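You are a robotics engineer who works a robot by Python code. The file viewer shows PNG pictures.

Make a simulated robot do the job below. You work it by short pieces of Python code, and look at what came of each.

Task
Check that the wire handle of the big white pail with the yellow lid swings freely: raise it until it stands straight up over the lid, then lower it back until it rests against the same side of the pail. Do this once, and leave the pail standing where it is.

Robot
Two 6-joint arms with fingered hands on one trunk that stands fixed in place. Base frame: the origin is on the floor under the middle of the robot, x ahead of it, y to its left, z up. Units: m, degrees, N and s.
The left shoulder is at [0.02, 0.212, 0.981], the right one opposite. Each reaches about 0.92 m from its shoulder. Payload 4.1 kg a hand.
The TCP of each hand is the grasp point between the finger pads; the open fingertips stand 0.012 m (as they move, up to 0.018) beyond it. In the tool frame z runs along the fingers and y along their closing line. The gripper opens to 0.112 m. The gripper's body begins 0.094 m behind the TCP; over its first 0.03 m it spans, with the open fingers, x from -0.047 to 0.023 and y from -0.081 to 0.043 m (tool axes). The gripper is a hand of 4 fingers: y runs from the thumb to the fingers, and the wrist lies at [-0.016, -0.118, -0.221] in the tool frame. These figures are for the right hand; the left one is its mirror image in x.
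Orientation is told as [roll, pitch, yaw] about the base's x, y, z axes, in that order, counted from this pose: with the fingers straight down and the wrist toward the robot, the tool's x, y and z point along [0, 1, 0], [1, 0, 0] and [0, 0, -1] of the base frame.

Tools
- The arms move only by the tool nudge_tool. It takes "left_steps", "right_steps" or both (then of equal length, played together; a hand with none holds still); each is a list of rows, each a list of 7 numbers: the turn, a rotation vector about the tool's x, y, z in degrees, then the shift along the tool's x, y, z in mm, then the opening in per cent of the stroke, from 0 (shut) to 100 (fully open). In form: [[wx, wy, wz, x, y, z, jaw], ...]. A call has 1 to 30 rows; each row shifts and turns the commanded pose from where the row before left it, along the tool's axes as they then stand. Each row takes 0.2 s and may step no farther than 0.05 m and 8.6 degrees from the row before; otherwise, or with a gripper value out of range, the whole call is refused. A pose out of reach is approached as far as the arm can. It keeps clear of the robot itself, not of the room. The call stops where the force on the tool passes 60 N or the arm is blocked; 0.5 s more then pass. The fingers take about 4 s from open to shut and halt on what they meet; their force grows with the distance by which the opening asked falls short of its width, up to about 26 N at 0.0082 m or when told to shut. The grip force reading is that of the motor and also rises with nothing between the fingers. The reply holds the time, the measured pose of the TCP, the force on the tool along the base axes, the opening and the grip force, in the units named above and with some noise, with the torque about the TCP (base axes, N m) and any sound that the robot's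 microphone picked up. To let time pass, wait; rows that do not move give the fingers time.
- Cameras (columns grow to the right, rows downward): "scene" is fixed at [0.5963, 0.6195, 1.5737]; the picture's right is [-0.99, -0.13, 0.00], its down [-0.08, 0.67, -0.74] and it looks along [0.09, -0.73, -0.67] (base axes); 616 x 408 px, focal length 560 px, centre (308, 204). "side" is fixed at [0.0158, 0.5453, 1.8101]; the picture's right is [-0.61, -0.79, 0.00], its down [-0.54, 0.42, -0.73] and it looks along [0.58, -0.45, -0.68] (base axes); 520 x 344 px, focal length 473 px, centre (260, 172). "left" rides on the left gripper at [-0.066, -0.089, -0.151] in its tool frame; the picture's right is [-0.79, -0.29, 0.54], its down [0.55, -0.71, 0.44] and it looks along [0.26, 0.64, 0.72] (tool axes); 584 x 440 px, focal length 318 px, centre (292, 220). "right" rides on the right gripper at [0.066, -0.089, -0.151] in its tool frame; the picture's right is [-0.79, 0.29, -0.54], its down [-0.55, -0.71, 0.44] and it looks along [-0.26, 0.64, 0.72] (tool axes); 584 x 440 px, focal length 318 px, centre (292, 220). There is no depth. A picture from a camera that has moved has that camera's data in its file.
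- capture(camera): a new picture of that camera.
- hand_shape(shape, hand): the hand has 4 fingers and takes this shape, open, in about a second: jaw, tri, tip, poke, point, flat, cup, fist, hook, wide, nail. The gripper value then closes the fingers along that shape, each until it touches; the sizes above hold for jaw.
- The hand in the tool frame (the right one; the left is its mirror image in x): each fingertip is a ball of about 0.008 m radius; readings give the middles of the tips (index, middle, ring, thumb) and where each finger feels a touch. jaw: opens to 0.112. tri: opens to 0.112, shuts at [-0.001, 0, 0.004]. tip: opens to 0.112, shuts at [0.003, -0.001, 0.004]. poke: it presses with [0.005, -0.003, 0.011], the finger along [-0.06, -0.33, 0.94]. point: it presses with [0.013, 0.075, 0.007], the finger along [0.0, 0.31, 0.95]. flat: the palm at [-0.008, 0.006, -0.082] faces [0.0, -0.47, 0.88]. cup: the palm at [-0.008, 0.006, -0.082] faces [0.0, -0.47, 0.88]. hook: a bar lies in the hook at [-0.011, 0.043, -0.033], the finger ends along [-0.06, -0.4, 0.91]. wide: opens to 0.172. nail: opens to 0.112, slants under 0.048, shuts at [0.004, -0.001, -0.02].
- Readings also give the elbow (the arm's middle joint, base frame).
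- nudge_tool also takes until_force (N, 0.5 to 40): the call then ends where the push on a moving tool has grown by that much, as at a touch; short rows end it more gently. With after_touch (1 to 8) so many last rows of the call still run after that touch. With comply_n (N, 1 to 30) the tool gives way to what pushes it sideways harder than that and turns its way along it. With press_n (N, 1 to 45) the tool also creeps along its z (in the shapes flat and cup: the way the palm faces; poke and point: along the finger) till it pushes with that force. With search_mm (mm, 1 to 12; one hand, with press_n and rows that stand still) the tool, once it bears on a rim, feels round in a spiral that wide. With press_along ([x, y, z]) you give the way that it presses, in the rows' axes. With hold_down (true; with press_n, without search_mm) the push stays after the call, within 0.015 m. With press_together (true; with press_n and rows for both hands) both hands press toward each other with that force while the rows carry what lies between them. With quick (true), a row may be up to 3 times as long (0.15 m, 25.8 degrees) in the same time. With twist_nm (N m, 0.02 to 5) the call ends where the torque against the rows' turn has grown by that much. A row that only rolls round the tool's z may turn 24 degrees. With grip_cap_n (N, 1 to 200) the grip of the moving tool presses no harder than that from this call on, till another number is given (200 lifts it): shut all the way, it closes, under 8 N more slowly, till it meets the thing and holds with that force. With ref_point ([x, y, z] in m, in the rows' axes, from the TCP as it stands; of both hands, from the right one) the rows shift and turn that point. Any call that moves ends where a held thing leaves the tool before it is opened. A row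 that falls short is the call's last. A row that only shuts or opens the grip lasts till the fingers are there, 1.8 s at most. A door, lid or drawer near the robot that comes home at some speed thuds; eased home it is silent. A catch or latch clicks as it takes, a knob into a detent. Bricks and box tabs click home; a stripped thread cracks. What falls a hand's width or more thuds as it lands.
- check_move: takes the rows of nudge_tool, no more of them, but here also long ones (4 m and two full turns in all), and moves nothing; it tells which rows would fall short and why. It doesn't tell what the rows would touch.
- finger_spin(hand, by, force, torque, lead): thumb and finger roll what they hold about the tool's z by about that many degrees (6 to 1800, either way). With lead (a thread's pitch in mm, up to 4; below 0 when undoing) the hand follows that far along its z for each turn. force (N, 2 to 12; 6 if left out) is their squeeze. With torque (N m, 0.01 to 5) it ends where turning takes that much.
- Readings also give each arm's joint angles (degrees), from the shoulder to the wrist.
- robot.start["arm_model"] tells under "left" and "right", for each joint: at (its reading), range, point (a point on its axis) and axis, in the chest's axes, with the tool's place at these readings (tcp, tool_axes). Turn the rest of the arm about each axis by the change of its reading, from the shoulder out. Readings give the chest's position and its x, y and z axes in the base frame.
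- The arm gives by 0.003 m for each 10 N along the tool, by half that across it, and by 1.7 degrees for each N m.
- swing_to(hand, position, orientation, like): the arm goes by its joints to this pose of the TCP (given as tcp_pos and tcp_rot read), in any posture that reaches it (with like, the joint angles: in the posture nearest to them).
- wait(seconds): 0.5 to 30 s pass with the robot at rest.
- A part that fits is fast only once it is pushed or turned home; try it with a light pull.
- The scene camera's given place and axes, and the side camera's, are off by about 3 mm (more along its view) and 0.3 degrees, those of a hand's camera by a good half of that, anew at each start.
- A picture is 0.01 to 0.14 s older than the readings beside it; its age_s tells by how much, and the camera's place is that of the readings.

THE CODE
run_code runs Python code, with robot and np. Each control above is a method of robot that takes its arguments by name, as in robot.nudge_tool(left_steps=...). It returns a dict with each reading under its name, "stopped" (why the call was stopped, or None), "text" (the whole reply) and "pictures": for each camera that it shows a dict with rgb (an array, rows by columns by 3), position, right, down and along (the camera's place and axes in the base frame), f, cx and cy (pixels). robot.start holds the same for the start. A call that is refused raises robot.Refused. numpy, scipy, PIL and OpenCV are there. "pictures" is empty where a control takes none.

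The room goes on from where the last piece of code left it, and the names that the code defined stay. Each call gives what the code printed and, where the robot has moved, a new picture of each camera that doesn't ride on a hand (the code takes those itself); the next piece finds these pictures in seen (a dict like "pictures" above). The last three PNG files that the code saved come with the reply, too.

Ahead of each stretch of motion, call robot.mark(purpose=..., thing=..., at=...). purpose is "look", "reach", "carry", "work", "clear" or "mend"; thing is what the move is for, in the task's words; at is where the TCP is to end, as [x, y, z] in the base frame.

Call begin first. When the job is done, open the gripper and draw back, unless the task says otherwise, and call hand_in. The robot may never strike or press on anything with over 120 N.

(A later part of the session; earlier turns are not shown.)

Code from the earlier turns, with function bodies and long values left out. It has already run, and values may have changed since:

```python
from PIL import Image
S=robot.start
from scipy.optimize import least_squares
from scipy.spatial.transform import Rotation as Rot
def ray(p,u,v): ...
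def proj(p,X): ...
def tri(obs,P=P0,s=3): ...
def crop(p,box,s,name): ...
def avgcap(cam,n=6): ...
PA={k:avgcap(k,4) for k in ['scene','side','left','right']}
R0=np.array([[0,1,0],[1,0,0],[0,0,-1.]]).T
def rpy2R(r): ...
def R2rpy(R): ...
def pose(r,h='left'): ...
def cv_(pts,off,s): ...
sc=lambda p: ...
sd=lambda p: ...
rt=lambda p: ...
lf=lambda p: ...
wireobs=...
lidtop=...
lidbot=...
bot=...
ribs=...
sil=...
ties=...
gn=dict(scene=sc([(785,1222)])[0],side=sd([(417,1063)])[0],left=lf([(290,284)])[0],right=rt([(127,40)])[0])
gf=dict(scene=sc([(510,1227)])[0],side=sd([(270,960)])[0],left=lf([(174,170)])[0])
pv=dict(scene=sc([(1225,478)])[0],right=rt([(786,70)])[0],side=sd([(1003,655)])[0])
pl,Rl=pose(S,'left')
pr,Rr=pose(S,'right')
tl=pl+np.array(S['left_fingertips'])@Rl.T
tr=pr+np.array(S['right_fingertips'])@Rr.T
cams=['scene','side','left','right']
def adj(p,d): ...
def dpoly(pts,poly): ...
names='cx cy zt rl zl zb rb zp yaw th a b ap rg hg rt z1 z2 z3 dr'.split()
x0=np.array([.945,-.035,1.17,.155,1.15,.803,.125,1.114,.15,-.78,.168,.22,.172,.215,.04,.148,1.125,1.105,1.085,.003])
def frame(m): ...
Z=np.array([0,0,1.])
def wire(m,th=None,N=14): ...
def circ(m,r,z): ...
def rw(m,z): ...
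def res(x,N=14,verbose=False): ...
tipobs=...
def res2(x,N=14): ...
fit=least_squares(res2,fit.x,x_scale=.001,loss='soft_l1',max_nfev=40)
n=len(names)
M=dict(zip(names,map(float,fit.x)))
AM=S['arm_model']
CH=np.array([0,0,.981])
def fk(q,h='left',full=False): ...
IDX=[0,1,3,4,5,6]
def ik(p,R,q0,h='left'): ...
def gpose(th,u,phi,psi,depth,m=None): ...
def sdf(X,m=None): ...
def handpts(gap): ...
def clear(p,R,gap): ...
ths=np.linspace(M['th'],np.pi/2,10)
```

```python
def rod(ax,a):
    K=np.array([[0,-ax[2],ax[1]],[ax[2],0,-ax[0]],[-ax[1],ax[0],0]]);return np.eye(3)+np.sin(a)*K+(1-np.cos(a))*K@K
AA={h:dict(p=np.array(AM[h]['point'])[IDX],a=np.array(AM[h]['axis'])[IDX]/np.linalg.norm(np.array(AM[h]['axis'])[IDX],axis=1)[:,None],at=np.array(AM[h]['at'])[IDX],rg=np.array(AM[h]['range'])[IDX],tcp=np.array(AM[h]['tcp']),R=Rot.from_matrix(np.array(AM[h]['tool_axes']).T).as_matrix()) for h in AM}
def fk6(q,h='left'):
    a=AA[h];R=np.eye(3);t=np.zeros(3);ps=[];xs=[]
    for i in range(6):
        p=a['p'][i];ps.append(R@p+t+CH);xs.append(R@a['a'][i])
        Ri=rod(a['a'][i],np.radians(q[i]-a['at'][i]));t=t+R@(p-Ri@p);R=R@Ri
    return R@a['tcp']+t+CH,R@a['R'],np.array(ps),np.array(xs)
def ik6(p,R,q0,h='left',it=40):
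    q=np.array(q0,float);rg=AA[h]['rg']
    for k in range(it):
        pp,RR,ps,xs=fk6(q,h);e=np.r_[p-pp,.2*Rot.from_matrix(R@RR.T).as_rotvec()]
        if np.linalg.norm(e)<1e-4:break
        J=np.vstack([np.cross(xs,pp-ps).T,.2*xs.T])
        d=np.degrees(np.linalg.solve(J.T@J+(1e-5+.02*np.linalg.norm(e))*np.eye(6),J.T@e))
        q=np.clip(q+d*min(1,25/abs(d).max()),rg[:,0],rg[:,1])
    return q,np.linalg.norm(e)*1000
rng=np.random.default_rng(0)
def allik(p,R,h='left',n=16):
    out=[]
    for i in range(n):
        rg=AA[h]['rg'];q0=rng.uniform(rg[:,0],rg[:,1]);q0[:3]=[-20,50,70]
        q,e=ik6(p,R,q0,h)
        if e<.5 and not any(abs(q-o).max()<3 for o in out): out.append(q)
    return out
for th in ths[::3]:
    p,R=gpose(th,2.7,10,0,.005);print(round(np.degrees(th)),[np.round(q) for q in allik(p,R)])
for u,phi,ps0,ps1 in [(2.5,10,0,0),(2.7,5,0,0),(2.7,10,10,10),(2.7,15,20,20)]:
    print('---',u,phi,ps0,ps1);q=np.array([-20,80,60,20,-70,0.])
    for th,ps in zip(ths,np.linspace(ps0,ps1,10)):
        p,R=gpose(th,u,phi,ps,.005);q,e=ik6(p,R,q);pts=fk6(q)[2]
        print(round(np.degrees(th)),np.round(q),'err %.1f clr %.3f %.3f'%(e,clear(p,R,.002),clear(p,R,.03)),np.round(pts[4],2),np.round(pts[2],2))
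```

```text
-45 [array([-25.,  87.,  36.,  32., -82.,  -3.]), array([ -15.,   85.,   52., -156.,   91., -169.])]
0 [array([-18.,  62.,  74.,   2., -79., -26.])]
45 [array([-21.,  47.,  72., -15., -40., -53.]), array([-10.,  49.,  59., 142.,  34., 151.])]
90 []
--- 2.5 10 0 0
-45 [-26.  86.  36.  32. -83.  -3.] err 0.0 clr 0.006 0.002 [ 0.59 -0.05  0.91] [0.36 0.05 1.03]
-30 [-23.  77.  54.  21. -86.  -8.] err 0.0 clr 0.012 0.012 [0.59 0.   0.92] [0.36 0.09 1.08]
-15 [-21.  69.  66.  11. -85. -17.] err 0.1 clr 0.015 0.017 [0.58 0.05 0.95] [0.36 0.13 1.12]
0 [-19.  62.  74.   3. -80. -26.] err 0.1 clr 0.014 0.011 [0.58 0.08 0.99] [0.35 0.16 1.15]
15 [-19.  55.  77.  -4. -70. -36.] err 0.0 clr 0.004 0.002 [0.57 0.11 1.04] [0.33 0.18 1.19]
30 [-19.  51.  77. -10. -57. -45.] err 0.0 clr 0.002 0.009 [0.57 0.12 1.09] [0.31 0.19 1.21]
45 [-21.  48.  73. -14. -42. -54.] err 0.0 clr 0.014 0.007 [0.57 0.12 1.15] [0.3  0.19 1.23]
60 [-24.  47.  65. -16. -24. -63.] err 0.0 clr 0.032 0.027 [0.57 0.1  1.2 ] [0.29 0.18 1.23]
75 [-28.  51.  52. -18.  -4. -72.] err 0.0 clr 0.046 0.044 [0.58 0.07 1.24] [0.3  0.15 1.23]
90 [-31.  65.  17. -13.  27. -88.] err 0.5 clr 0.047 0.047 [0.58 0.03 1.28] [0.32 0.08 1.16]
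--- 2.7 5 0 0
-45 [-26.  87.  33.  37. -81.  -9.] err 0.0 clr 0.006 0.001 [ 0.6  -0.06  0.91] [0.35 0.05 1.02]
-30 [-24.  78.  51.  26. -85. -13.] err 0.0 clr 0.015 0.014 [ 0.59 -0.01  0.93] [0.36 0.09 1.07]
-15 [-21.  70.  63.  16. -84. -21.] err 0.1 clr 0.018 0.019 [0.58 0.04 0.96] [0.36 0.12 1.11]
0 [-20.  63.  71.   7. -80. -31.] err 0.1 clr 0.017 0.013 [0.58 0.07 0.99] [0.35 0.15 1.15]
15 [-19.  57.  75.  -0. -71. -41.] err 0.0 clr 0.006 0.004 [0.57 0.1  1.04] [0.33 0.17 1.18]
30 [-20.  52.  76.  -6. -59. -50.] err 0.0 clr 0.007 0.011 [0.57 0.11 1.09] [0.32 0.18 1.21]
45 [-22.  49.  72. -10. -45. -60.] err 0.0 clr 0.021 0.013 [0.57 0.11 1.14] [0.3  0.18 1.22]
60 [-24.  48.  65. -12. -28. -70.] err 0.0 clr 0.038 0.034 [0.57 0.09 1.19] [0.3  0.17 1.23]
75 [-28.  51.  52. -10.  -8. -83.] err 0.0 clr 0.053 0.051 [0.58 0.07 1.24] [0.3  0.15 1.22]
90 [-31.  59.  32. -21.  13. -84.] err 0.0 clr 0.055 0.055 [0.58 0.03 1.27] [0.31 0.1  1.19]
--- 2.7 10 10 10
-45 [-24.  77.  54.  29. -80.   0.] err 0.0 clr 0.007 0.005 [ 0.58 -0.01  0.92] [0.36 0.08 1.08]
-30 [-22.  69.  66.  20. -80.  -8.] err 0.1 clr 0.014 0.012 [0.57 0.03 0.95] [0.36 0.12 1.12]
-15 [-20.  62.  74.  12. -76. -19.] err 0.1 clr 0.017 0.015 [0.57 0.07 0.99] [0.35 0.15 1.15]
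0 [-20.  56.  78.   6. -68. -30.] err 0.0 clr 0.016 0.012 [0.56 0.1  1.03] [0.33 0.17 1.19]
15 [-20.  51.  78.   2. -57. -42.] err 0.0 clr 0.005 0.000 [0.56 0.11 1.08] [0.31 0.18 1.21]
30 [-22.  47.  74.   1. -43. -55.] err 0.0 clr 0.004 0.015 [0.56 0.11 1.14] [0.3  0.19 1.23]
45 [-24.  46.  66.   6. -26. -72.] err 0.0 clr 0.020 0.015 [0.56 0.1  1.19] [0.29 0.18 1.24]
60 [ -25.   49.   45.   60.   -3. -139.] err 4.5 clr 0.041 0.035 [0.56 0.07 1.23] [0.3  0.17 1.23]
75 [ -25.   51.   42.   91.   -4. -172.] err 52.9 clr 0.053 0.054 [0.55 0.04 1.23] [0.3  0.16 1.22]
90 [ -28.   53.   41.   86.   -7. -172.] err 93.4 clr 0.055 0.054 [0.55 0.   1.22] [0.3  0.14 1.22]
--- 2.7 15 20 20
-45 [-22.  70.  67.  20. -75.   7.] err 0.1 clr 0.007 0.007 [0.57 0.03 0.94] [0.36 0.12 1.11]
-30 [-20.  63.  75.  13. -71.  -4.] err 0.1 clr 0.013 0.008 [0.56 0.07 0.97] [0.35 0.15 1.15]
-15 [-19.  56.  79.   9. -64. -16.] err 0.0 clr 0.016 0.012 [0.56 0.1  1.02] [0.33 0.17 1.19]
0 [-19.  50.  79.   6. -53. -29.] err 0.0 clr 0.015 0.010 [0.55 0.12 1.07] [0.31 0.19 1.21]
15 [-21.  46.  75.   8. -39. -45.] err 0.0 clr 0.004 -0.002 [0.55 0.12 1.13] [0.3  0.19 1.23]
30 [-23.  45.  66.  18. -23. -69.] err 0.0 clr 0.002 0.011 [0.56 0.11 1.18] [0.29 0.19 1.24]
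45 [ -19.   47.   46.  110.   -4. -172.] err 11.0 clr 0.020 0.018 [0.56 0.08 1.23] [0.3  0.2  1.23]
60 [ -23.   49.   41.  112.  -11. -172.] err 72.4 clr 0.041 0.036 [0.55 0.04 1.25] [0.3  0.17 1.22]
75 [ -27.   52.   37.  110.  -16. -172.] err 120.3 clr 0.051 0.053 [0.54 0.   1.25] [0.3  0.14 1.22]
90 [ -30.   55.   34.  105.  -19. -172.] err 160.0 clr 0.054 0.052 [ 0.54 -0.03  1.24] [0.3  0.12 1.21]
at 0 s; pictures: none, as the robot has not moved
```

```python
for u in (2.5,2.7,2.9):
  for phi in (-5,0,5,10,15):
    s=''
    for ps in (-40,-30,-20,-10):
        p,R=gpose(np.radians(91),u,phi,ps,.004);q,e=ik6(p,R,[-25,55,50,-50,-25,-50])
        s+=' | %d: e%.0f q3 %.0f q4 %.0f q5 %.0f q6 %.0f'%(ps,e,*q[2:])
    print(u,phi,s)
for ps in (-10,0,10,20,30):
    print(ps,[ [round(1000*clear(*gpose(np.radians(t),2.75,ph,ps,.004),.003)) for t in (-45.2,-30,-15,0,10,15,20,25,30,40)] for ph in (5,20)], [round(1000*clear(*gpose(M['th'],2.75,15,ps,.004),g)) for g in (.02,.03)])
```

```text
2.5 -5  | -40: e9 q3 19 q4 -89 q5 -52 q6 -5 | -30: e0 q3 45 q4 -77 q5 -42 q6 -27 | -20: e0 q3 55 q4 -63 q5 -30 q6 -44 | -10: e0 q3 57 q4 -43 q5 -18 q6 -66
2.5 0  | -40: e14 q3 18 q4 -95 q5 -51 q6 3 | -30: e0 q3 38 q4 -89 q5 -41 q6 -11 | -20: e0 q3 52 q4 -76 q5 -27 q6 -29 | -10: e0 q3 55 q4 -56 q5 -14 q6 -50
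2.5 5  | -40: e20 q3 35 q4 -93 q5 -49 q6 -1 | -30: e4 q3 28 q4 -103 q5 -42 q6 7 | -20: e0 q3 45 q4 -95 q5 -27 q6 -7 | -10: e0 q3 52 q4 -83 q5 -13 q6 -21
2.5 10  | -40: e28 q3 37 q4 -98 q5 -48 q6 5 | -30: e13 q3 20 q4 -113 q5 -44 q6 21 | -20: e2 q3 25 q4 -122 q5 -34 q6 26 | -10: e0 q3 34 q4 -133 q5 -22 q6 32
2.5 15  | -40: e38 q3 14 q4 -112 q5 -53 q6 25 | -30: e23 q3 18 q4 -120 q5 -45 q6 29 | -20: e12 q3 21 q4 -130 q5 -37 q6 36 | -10: e9 q3 25 q4 -146 q5 -29 q6 48
2.7 -5  | -40: e14 q3 33 q4 -83 q5 -50 q6 -14 | -30: e0 q3 38 q4 -82 q5 -41 q6 -20 | -20: e0 q3 52 q4 -68 q5 -29 q6 -39 | -10: e0 q3 54 q4 -48 q5 -17 q6 -61
2.7 0  | -40: e19 q3 35 q4 -88 q5 -49 q6 -8 | -30: e2 q3 27 q4 -97 q5 -41 q6 -1 | -20: e0 q3 47 q4 -82 q5 -27 q6 -22 | -10: e0 q3 52 q4 -65 q5 -14 q6 -42
2.7 5  | -40: e26 q3 36 q4 -93 q5 -48 q6 -2 | -30: e9 q3 21 q4 -107 q5 -42 q6 12 | -20: e0 q3 36 q4 -106 q5 -29 q6 5 | -10: e0 q3 46 q4 -99 q5 -14 q6 -5
2.7 10  | -40: e33 q3 38 q4 -98 q5 -47 q6 4 | -30: e18 q3 19 q4 -114 q5 -43 q6 21 | -20: e7 q3 25 q4 -122 q5 -34 q6 25 | -10: e4 q3 23 q4 -141 q5 -27 q6 41
2.7 15  | -40: e44 q3 14 q4 -112 q5 -53 q6 26 | -30: e28 q3 17 q4 -120 q5 -45 q6 29 | -20: e17 q3 30 q4 -125 q5 -33 q6 30 | -10: e15 q3 17 q4 -149 q5 -32 q6 51
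2.9 -5  | -40: e19 q3 35 q4 -82 q5 -49 q6 -15 | -30: e1 q3 26 q4 -90 q5 -41 q6 -9 | -20: e0 q3 47 q4 -73 q5 -29 q6 -33 | -10: e0 q3 51 q4 -54 q5 -16 q6 -55
2.9 0  | -40: e24 q3 36 q4 -87 q5 -48 q6 -9 | -30: e8 q3 21 q4 -100 q5 -41 q6 4 | -20: e0 q3 41 q4 -91 q5 -28 q6 -13 | -10: e0 q3 48 q4 -75 q5 -14 q6 -31
2.9 5  | -40: e31 q3 37 q4 -92 q5 -47 q6 -2 | -30: e15 q3 20 q4 -108 q5 -42 q6 13 | -20: e4 q3 26 q4 -114 q5 -32 q6 15 | -10: e0 q3 33 q4 -124 q5 -20 q6 21
2.9 10  | -40: e39 q3 39 q4 -97 q5 -46 q6 4 | -30: e24 q3 18 q4 -114 q5 -43 q6 22 | -20: e12 q3 27 q4 -120 q5 -32 q6 23 | -10: e9 q3 24 q4 -139 q5 -26 q6 40
2.9 15  | -40: e47 q3 39 q4 -102 q5 -46 q6 10 | -30: e34 q3 17 q4 -120 q5 -44 q6 29 | -20: e23 q3 31 q4 -124 q5 -32 q6 29 | -10: e20 q3 17 q4 -148 q5 -32 q6 51
-10 [[6, 17, 19, 20, 11, 9, 6, 6, 7, 15], [5, 17, 19, 20, 12, 9, 7, 6, 6, 14]] [1, -1]
0 [[7, 16, 19, 18, 10, 7, 5, 4, 8, 15], [6, 16, 20, 19, 10, 8, 5, 4, 7, 14]] [4, 2]
10 [[8, 15, 18, 17, 9, 6, 4, 2, 7, 16], [8, 15, 18, 17, 10, 7, 4, 2, 6, 14]] [6, 6]
20 [[7, 15, 18, 16, 9, 5, 3, 1, 5, 17], [8, 15, 18, 16, 9, 6, 3, 1, 4, 15]] [8, 8]
30 [[5, 15, 16, 16, 10, 5, 3, 0, 3, 18], [7, 14, 17, 16, 10, 5, 3, 0, 3, 17]] [5, 4]
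at 0 s; pictures: none, as the robot has not moved
```

```python
U=2.8;DEP=.004
def arcpose(th,m=None):
    m=M if m is None else m
    f=(th-m['th'])/(np.pi/2-m['th'])
    psi=12-30*(1-(1-min(f,1))**2); phi=12*(1-f)
    return gpose(th,U,phi,psi,DEP,m)
def mkrows(cur,poses,jaws):
    p,R=cur;rows=[]
    for (p2,R2),j in zip(poses,np.broadcast_to(jaws,len(poses))):
        rows.append([*map(float,Rot.from_matrix(R.T@R2).as_rotvec(degrees=True)),*map(float,R.T@(p2-p)*1000),float(j)]);p,R=p2,R2
    return rows
def ease(n,a=.25):
    t=(np.arange(n)+.5)/n;v=np.minimum(1,np.minimum(t,1-t)/a);return np.cumsum(v)/v.sum()
def slerp(Ra,Rb,f): return Ra@Rot.from_rotvec(f*Rot.from_matrix(Ra.T@Rb).as_rotvec()).as_matrix()
rs=[robot.capture(camera='left') for i in range(5)]
print(rs[0].keys())
rs=[r for r in rs if 'left_tcp_pos' in r]+[S]
cur=(np.mean([r['left_tcp_pos'] for r in rs],0),rpy2R(np.mean([r['left_tcp_rot'] for r in rs],0)));print(cur[0],R2rpy(cur[1]))
pg,Rg=arcpose(M['th']);pre=pg-.06*Rg[:,2];print(pg,R2rpy(Rg),pre,Rg)
ctl=pre-.12*Rg[:,2]
fs=ease(20)
appr=[((1-f)**2*cur[0]+2*f*(1-f)*ctl+f*f*pre,slerp(cur[1],Rg,f)) for f in fs]
rowsA=mkrows(cur,appr,np.linspace(96,23,20))
print(np.linalg.norm(np.array(rowsA)[:,:3],axis=1).max(),np.linalg.norm(np.array(rowsA)[:,3:6],axis=1).max())
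q=AA['left']['at'].copy();camT=np.array([-.066,-.089,-.151])
rpts=np.vstack([tr,PA['right']['position'],pr+Rr@[.012,.04,-.06],pr+Rr@[0,-.05,-.1]])
for p,R in appr[1::2]+[arcpose(t) for t in np.linspace(M['th'],np.pi/2,16)]:
    q,e=ik6(p,R,q);c=p+R@camT
    print(np.round(p,3),np.round(q),'e%.1f clr %.3f cam-right %.3f'%(e,clear(p,R,.003),np.linalg.norm(rpts-c,axis=1).min()),np.round(fk6(q)[2][4],2))
print(robot.check_move(left_steps=rowsA)['text'])
print(robot.check_move(left_steps=mkrows(cur,appr[1::2]+[arcpose(t) for t in np.linspace(M['th'],np.pi/2+.03,20)],20))['text'])
```

```text
dict_keys(['stopped', 'text', 'taken', 'pictures'])
[0.4138 0.2083 1.1219] [ 0.1 -0.1  9.4]
[0.8044 0.0336 1.0198] [-89.8932 -48.8015  81.5287] [0.745  0.0423 1.0198] [[ 0.109   0.097   0.9893]
 [ 0.7445  0.6515 -0.1459]
 [-0.6587  0.7524 -0.0012]]
6.15025555262163 32.425579766820505
[0.425 0.2   1.117] [-33.  -3. 120. -53.  52.  66.] e0.0 clr 0.374 cam-right 0.249 [0.3  0.2  1.33]
[0.458 0.178 1.101] [-30.  -1. 125. -68.  43.  82.] e0.0 clr 0.343 cam-right 0.222 [0.31 0.18 1.3 ]
[0.508 0.146 1.08 ] [ -23.    5.  132. -103.   35.  119.] e0.0 clr 0.298 cam-right 0.186 [0.32 0.16 1.25]
[0.557 0.117 1.061] [ -18.   14.  132. -136.   42.  153.] e0.1 clr 0.252 cam-right 0.162 [0.34 0.13 1.19]
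[0.603 0.093 1.045] [ -16.   25.  129. -151.   57.  171.] e0.0 clr 0.203 cam-right 0.157 [0.36 0.1  1.13]
[0.645 0.073 1.034] [ -14.   37.  124. -157.   73.  172.] e35.9 clr 0.159 cam-right 0.172 [0.4  0.08 1.07]
[0.685 0.058 1.025] [ -14.   48.  114. -161.   85.  172.] e61.1 clr 0.121 cam-right 0.143 [0.43 0.05 1.01]
[0.719 0.048 1.021] [ -13.   58.  102. -162.   94.  172.] e78.8 clr 0.091 cam-right 0.118 [0.48 0.03 0.96]
[0.739 0.043 1.02 ] [ -12.   65.   93. -163.   98.  172.] e87.8 clr 0.072 cam-right 0.111 [0.5  0.02 0.93]
[0.745 0.042 1.02 ] [ -12.   67.   89. -163.   99.  172.] e90.5 clr 0.066 cam-right 0.111 [0.51 0.01 0.92]
[0.804 0.034 1.02 ] [ -12.   74.   69. -164.   86.  172.] e78.1 clr 0.008 cam-right 0.112 [0.57 0.   0.92]
[0.803 0.047 1.035] [ -11.   72.   70. -164.   87.  172.] e59.2 clr 0.015 cam-right 0.120 [0.58 0.02 0.93]
[0.801 0.058 1.052] [  -9.   71.   71. -164.   88.  172.] e55.9 clr 0.016 cam-right 0.128 [0.58 0.03 0.94]
[0.8   0.065 1.071] [  -8.   69.   71. -164.   88.  172.] e71.2 clr 0.019 cam-right 0.137 [0.59 0.05 0.95]
[0.799 0.07  1.091] [  -7.   67.   72. -164.   88.  168.] e97.2 clr 0.020 cam-right 0.147 [0.59 0.07 0.96]
[0.799 0.072 1.111] [  -6.   65.   73. -164.   87.  162.] e124.3 clr 0.020 cam-right 0.156 [0.59 0.08 0.98]
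[0.799 0.07  1.131] [  -6.   62.   74. -164.   85.  156.] e150.3 clr 0.012 cam-right 0.165 [0.59 0.09 1.  ]
[0.8   0.066 1.151] [  -6.   60.   75. -164.   82.  151.] e174.5 clr 0.008 cam-right 0.174 [0.59 0.1  1.02]
[0.801 0.058 1.17 ] [  -6.   57.   75. -164.   78.  146.] e195.6 clr 0.008 cam-right 0.183 [0.59 0.11 1.04]
[0.802 0.047 1.187] [  -7.   55.   75. -164.   73.  141.] e212.7 clr 0.011 cam-right 0.191 [0.58 0.11 1.06]
[0.804 0.034 1.203] [  -8.   53.   74. -164.   66.  137.] e224.7 clr 0.020 cam-right 0.198 [0.58 0.11 1.09]
[0.806 0.019 1.216] [  -9.   52.   70. -164.   57.  133.] e230.4 clr 0.030 cam-right 0.204 [0.58 0.1  1.12]
[0.809 0.002 1.226] [ -11.   52.   64. -164.   44.  131.] e228.4 clr 0.038 cam-right 0.210 [0.59 0.09 1.16]
[ 0.812 -0.017  1.234] [ -16.   87.    2. -142.  -32.   59.] e119.7 clr 0.046 cam-right 0.214 [0.63 0.02 1.12]
[ 0.814 -0.036  1.239] [ -13.   82.    2. -119.  -38.   31.] e102.8 clr 0.053 cam-right 0.216 [0.64 0.09 1.17]
[ 0.817 -0.056  1.24 ] [ -15.   76.    2. -124.  -36.   26.] e1.3 clr 0.059 cam-right 0.213 [0.62 0.09 1.24]
left hand would fall short: row 11, 12, 13, 14, 15, 16, 17, 18, 19 (row 11: joint 6 at its end (1 is at the shoulder); short by 0.012 m and 4.0 degrees; another posture of the arm reaches the last pose)
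left fingertips at the last pose, as now bent (base frame): [[0.754, 0.073, 1.075], [0.757, 0.091, 1.061], [0.756, 0.109, 1.046], [0.741, -0.001, 0.972]]
left hand would fall short: row 6, 7, 8, 9, 10, 11, 12, 13, 14, 15, 16, 17, 18, 19, 20, 21, 22, 23, 24, 25, 26, 27, 28, 29, 30 (row 6: joint 6 at its end (1 is at the shoulder); short by 0.041 m and 11.0 degrees; another posture of the arm reaches the last pose)
left fingertips at the last pose, as now bent (base frame): [[0.813, -0.124, 1.235], [0.813, -0.123, 1.258], [0.81, -0.12, 1.281], [0.83, 0.002, 1.234]]
at 0 s; pictures: scene, side
```

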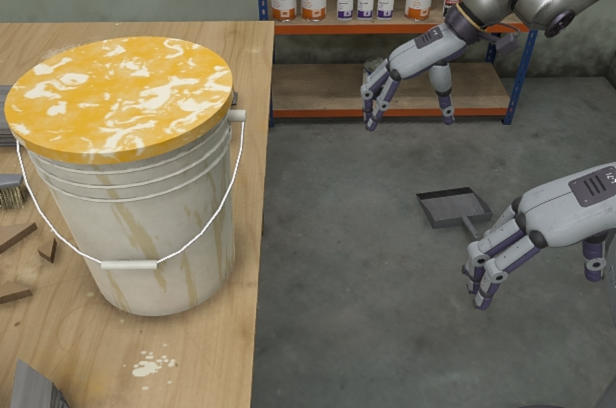

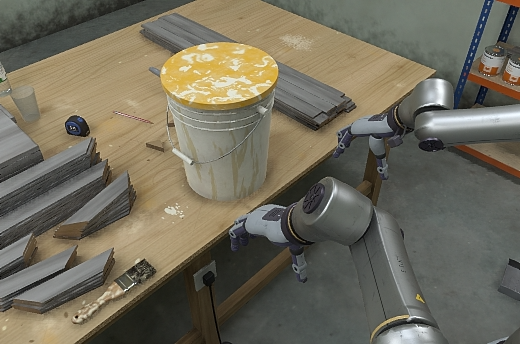

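```python
qpre,e=ik6(pre,Rg,[-22,68,85,22,-90,3]);print(qpre,e)
q0=AA['left']['at']
rarm=fk6(AA['right']['at'],'right')[2]
rp=np.vstack([rpts,rarm[4:],np.linspace(rarm[5],pr+Rr@[0,.02,-.08],4)])
for f in np.linspace(0,1,15):
    p,R,ps,_=fk6(q0+(qpre-q0)*f);c=p+R@camT;th_=p+R@[0,-.065,0]
    fore=np.linspace(ps[3],ps[4],6)
    print(np.round(p,3),'clr %.3f cam %.3f thumb %.3f fore %.3f'%(clear(p,R,.112),np.linalg.norm(rp-c,axis=1).min(),np.linalg.norm(rp-th_,axis=1).min(),np.linalg.norm(rp[:,None]-fore,axis=2).min()),np.round(ps[4],2))
q=qpre
for t in np.linspace(M['th'],np.pi/2+.03,16):
    p,R=arcpose(t);q,e=ik6(p,R,q)
    print(round(np.degrees(t)),np.round(p,3),np.round(q),'e%.1f clr %.3f'%(e,clear(p,R,.003)))
```

```text
[-24.9138  68.357   78.117   26.8571 -91.8055   8.1976] 0.06846515983389541
[0.414 0.208 1.123] clr 0.355 cam 0.258 thumb 0.325 fore 0.363 [0.3  0.2  1.34]
[0.445 0.15  1.114] clr 0.295 cam 0.225 thumb 0.276 fore 0.334 [0.32 0.19 1.33]
[0.475 0.095 1.109] clr 0.243 cam 0.195 thumb 0.230 fore 0.306 [0.35 0.17 1.31]
[0.505 0.045 1.108] clr 0.200 cam 0.167 thumb 0.192 fore 0.279 [0.38 0.16 1.29]
[0.535 0.001 1.11 ] clr 0.163 cam 0.143 thumb 0.166 fore 0.254 [0.4  0.14 1.27]
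[ 0.567 -0.035  1.114] clr 0.131 cam 0.123 thumb 0.132 fore 0.233 [0.43 0.13 1.24]
[ 0.6   -0.062  1.118] clr 0.101 cam 0.110 thumb 0.091 fore 0.216 [0.45 0.11 1.22]
[ 0.633 -0.079  1.121] clr 0.073 cam 0.105 thumb 0.065 fore 0.205 [0.47 0.1  1.18]
[ 0.665 -0.086  1.121] clr 0.048 cam 0.110 thumb 0.050 fore 0.202 [0.48 0.08 1.15]
[ 0.695 -0.083  1.117] clr 0.028 cam 0.125 thumb 0.065 fore 0.200 [0.49 0.07 1.12]
[ 0.721 -0.07   1.107] clr 0.013 cam 0.108 thumb 0.092 fore 0.198 [0.51 0.06 1.08]
[ 0.741 -0.049  1.093] clr 0.007 cam 0.101 thumb 0.123 fore 0.195 [0.51 0.04 1.04]
[ 0.752 -0.022  1.073] clr 0.015 cam 0.096 thumb 0.154 fore 0.191 [0.52 0.03 1.  ]
[0.754 0.009 1.048] clr 0.035 cam 0.095 thumb 0.185 fore 0.194 [0.52 0.02 0.96]
[0.745 0.042 1.02 ] clr 0.064 cam 0.111 thumb 0.215 fore 0.201 [0.52 0.01 0.92]
-45 [0.804 0.034 1.02 ] [-23.  76.  57.  26. -79.   3.] e0.0 clr 0.008
-36 [0.803 0.047 1.035] [-22.  74.  60.  22. -82.  -3.] e0.0 clr 0.015
-27 [0.801 0.058 1.053] [-21.  72.  63.  18. -84.  -9.] e0.0 clr 0.016
-18 [0.8   0.066 1.072] [-20.  70.  66.  12. -85. -15.] e0.0 clr 0.020
-9 [0.799 0.07  1.092] [-19.  67.  68.   7. -85. -20.] e0.0 clr 0.020
0 [0.799 0.072 1.112] [-18.  65.  70.   1. -84. -26.] e0.0 clr 0.020
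10 [0.799 0.07  1.133] [-17.  62.  72.  -4. -81. -31.] e0.0 clr 0.011
19 [0.8   0.065 1.153] [-16.  60.  72. -10. -78. -36.] e0.0 clr 0.007
28 [0.801 0.057 1.172] [-16.  57.  73. -15. -73. -40.] e0.0 clr 0.008
37 [0.803 0.046 1.189] [-16.  55.  72. -21. -67. -44.] e0.0 clr 0.012
46 [0.805 0.033 1.204] [-16.  54.  71. -26. -61. -46.] e0.0 clr 0.022
55 [0.807 0.017 1.217] [-17.  53.  68. -32. -53. -47.] e0.0 clr 0.031
64 [ 0.809 -0.001  1.228] [-18.  52.  65. -39. -45. -47.] e0.1 clr 0.040
73 [ 0.812 -0.02   1.235] [-19.  53.  61. -48. -37. -45.] e0.0 clr 0.047
83 [ 0.815 -0.04   1.239] [-19.  54.  55. -62. -30. -37.] e0.0 clr 0.054
92 [ 0.818 -0.06   1.24 ] [-19.  58.  45. -85. -25. -19.] e0.0 clr 0.060
at 0 s; pictures: none, as the robot has not moved
```

```python
def qpath(v,f):
    v=v.reshape(3,6);return q0+(qpre-q0)*f+f*(1-f)*(v[0]+v[1]*(2*f-1)+v[2]*(2*f-1)**2)
ff=np.linspace(0,1,21)
def cost(v):
    Q=np.array([qpath(v,f) for f in ff]);F=[fk6(q) for q in Q];Pp=np.array([x[0] for x in F])
    des=np.array([(1-f)**2*cur[0]+2*f*(1-f)*(pre-.15*Rg[:,2])+f*f*pre for f in ff])
    w=np.array([Rot.from_matrix(F[i+1][1]@F[i][1].T).as_rotvec(degrees=True) for i in range(20)])
    return np.r_[(Pp-des).ravel()*150,np.diff(Q,axis=0).ravel(),w.ravel()*1.0,np.diff(Q,2,axis=0).ravel()*2]
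sol=least_squares(cost,np.zeros(18))
fs=ease(26,.2);Q=np.array([qpath(sol.x,f) for f in fs])
appr=[fk6(q)[:2] for q in Q]
for q in Q:
    p,R,ps,_=fk6(q);c=p+R@camT;th_=p+R@[0,-.065,0]
    print(np.round(p,3),np.round(q),'clr %.3f cam %.3f thumb %.3f'%(clear(p,R,.06),np.linalg.norm(rp-c,axis=1).min(),np.linalg.norm(rp-th_,axis=1).min()),np.round(ps[4],2))
cur=fk6(q0)[:2];print(cur[0],R2rpy(cur[1]))
rowsA=mkrows(cur,appr,np.linspace(97,24,26))
print(np.linalg.norm(np.array(rowsA)[:,:3],axis=1).max(),np.linalg.norm(np.array(rowsA)[:,3:6],axis=1).max())
print(robot.check_move(left_steps=rowsA)['text'])
print(robot.check_move(left_steps=mkrows(cur,appr[1::2]+[arcpose(t) for t in np.linspace(M['th'],np.pi/2+.03,17)],20))['text'])
```

```text
[0.416 0.207 1.122] [-33.  -4. 117. -49.  55.  61.] clr 0.373 cam 0.258 thumb 0.324 [0.3  0.21 1.34]
[0.422 0.203 1.12 ] [-32.  -3. 117. -48.  53.  60.] clr 0.366 cam 0.257 thumb 0.321 [0.3  0.21 1.34]
[0.431 0.196 1.115] [-30.  -2. 117. -46.  50.  58.] clr 0.355 cam 0.256 thumb 0.315 [0.31 0.21 1.34]
[0.442 0.188 1.11 ] [-28.  -1. 116. -44.  45.  56.] clr 0.340 cam 0.255 thumb 0.308 [0.32 0.22 1.33]
[0.457 0.177 1.102] [-26.   0. 116. -41.  39.  53.] clr 0.323 cam 0.254 thumb 0.301 [0.33 0.23 1.31]
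[0.473 0.165 1.093] [-23.   2. 116. -37.  32.  50.] clr 0.303 cam 0.252 thumb 0.294 [0.34 0.24 1.3 ]
[0.489 0.153 1.084] [-21.   4. 116. -33.  24.  47.] clr 0.285 cam 0.251 thumb 0.288 [0.36 0.24 1.28]
[0.505 0.142 1.076] [-19.   6. 117. -29.  17.  44.] clr 0.268 cam 0.250 thumb 0.284 [0.37 0.25 1.26]
[0.521 0.131 1.069] [-17.   8. 117. -25.  10.  40.] clr 0.252 cam 0.248 thumb 0.281 [0.38 0.25 1.24]
[0.538 0.12  1.062] [-16.  11. 117. -21.   3.  37.] clr 0.236 cam 0.246 thumb 0.279 [0.38 0.25 1.21]
[0.555 0.11  1.056] [-16.  13. 118. -17.  -4.  34.] clr 0.221 cam 0.243 thumb 0.262 [0.39 0.24 1.19]
[0.573 0.101 1.051] [-15.  16. 118. -13. -12.  31.] clr 0.207 cam 0.239 thumb 0.245 [0.4  0.24 1.17]
[0.591 0.093 1.046] [-15.  20. 117.  -9. -19.  29.] clr 0.190 cam 0.235 thumb 0.229 [0.41 0.23 1.15]
[0.61  0.086 1.041] [-16.  23. 117.  -5. -26.  26.] clr 0.171 cam 0.231 thumb 0.216 [0.41 0.22 1.13]
[0.629 0.079 1.037] [-16.  27. 116.  -1. -34.  23.] clr 0.153 cam 0.226 thumb 0.204 [0.42 0.2  1.11]
[0.648 0.072 1.033] [-17.  31. 114.   3. -41.  21.] clr 0.135 cam 0.222 thumb 0.195 [0.43 0.19 1.09]
[0.667 0.066 1.03 ] [-18.  35. 112.   7. -48.  19.] clr 0.119 cam 0.220 thumb 0.189 [0.44 0.17 1.07]
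[0.685 0.06  1.027] [-19.  40. 109.  11. -55.  17.] clr 0.103 cam 0.209 thumb 0.186 [0.45 0.15 1.04]
[0.702 0.055 1.025] [-20.  44. 105.  14. -63.  15.] clr 0.090 cam 0.188 thumb 0.187 [0.46 0.12 1.02]
[0.716 0.049 1.023] [-22.  49. 101.  18. -70.  13.] clr 0.078 cam 0.164 thumb 0.190 [0.47 0.1  1.  ]
[0.729 0.044 1.022] [-23.  55.  95.  21. -76.  12.] clr 0.069 cam 0.143 thumb 0.195 [0.48 0.07 0.98]
[0.737 0.042 1.022] [-24.  60.  90.  23. -82.  10.] clr 0.065 cam 0.127 thumb 0.202 [0.49 0.05 0.96]
[0.742 0.041 1.021] [-24.  63.  85.  25. -86.   9.] clr 0.064 cam 0.117 thumb 0.207 [0.5  0.03 0.94]
[0.744 0.041 1.02 ] [-25.  66.  81.  26. -89.   9.] clr 0.064 cam 0.113 thumb 0.211 [0.51 0.02 0.93]
[0.745 0.042 1.02 ] [-25.  68.  79.  27. -91.   8.] clr 0.065 cam 0.111 thumb 0.214 [0.51 0.01 0.92]
[0.745 0.042 1.02 ] [-25.  68.  78.  27. -92.   8.] clr 0.065 cam 0.111 thumb 0.215 [0.52 0.01 0.92]
[0.4145 0.208  1.123 ] [-0.0048  0.0118  9.3691]
7.025626397970137 22.146830595503786
every row is in reach
left fingertips at the last pose, as now bent (base frame): [[0.754, 0.074, 1.075], [0.756, 0.092, 1.06], [0.755, 0.109, 1.045], [0.741, 0.0, 0.971]]
every row is in reach
left fingertips at the last pose, as now bent (base frame): [[0.813, -0.124, 1.234], [0.813, -0.122, 1.257], [0.809, -0.119, 1.28], [0.829, 0.003, 1.233]]
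at 0 s; pictures: scene, side
```

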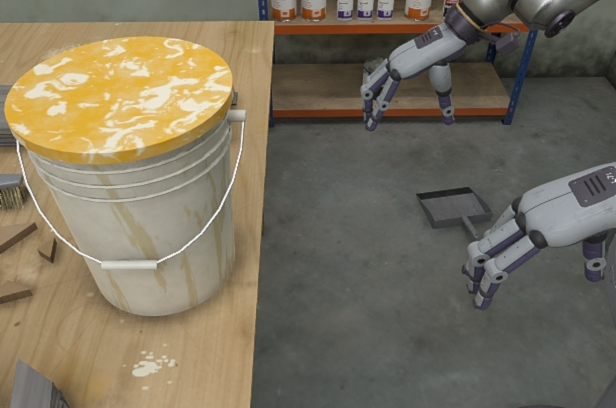

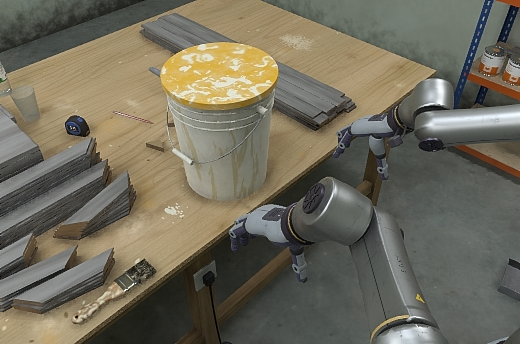

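```python
robot.mark(purpose='reach',thing='wire handle of the white pail',at=[float(v) for v in pg])
r=robot.nudge_tool(left_steps=rowsA);print(r['text']);cur=appr[-1];print(cur[0],R2rpy(cur[1]))
r1=r
P1={k:avgcap(k,2) for k in ['left','scene','side','right']}
from PIL import ImageDraw
def overlay(p,name,s=3,th=None,extra=None,m=None,box=None):
    m=M if m is None else m
    box=box or (0,0,p['rgb'].shape[1],p['rgb'].shape[0])
    im=Image.fromarray(p['rgb']).crop(box);im=im.resize((im.width*s,im.height*s),Image.BICUBIC);d=ImageDraw.Draw(im)
    for u,v in (proj(p,wire(m,th))-box[:2])*s: d.ellipse([u-3,v-3,u+3,v+3],outline='red')
    if extra is not None:
        for u,v in (proj(p,extra)-box[:2])*s: d.ellipse([u-4,v-4,u+4,v+4],outline='lime')
    im.save(name)
DC={k:fit.x[len(names)+6*i:len(names)+6*i+6] for i,k in enumerate(cams)}
p_,R_=pose(r);tips=p_+np.array(r['left_fingertips'])@R_.T
overlay(adj(P1['left'],DC['left']),'a.png',extra=np.vstack([tips,pg]))
overlay(adj(P1['scene'],DC['scene']),'b.png',4,extra=np.vstack([tips,pg]),box=(100,60,480,330))
overlay(adj(P1['right'],DC['right']),'c.png',3,extra=np.vstack([tips,pg]))
```

```text
clock: 5.7
left_tcp_pos: [0.7445, 0.0422, 1.02]
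left_tcp_rot: [-89.7, -48.8, 81.2]
left_force: [-0.3, -0.6, -0.5]
left_moment: [0.0, 0.01, 0.0]
left_finger_gap: 0.026
left_finger_force: 0.2
left_shape: jaw
left_fingertips: [[-0.0075, 0.0157, 0.0026], [0.0106, 0.0196, 0.0035], [0.0304, 0.0216, 0.0007], [-0.0017, -0.014, 0.0013]]
left_joint angles: [-25.0, 68.3, 0.0, 78.2, 27.0, -91.7, 8.1]
left_elbow: [0.3473, 0.1027, 1.1304]
right_tcp_pos: [0.5348, -0.1548, 1.0635]
right_tcp_rot: [0.0, 0.0, 9.4]
right_force: [-0.9, -0.2, 0.8]
right_moment: [0.01, -0.01, -0.03]
right_finger_gap: 0.1116
right_finger_force: 0.0
right_shape: jaw
right_fingertips: [[0.0123, 0.0625, 0.004], [-0.011, 0.0644, 0.0038], [-0.0338, 0.0645, -0.0002], [-0.0008, -0.0645, 0.0018]]
right_joint angles: [-23.8, 15.4, 0.0, 104.3, -42.2, 37.2, 36.9]
right_elbow: [0.1406, -0.2807, 1.3282]
left joints allow a turn about the tool's z of: [180.0, -150.0]
chest position: [0.0005, 0.0012, 0.9801]
chest axes: [[1.0, 0.0, 0.0], [0.0, 1.0, 0.0], [0.0, 0.0, 1.0]]
[0.745  0.0424 1.0199] [-89.8919 -48.7971  81.5165]
at 6 s; pictures: scene, side, a.png, b.png, c.png
```

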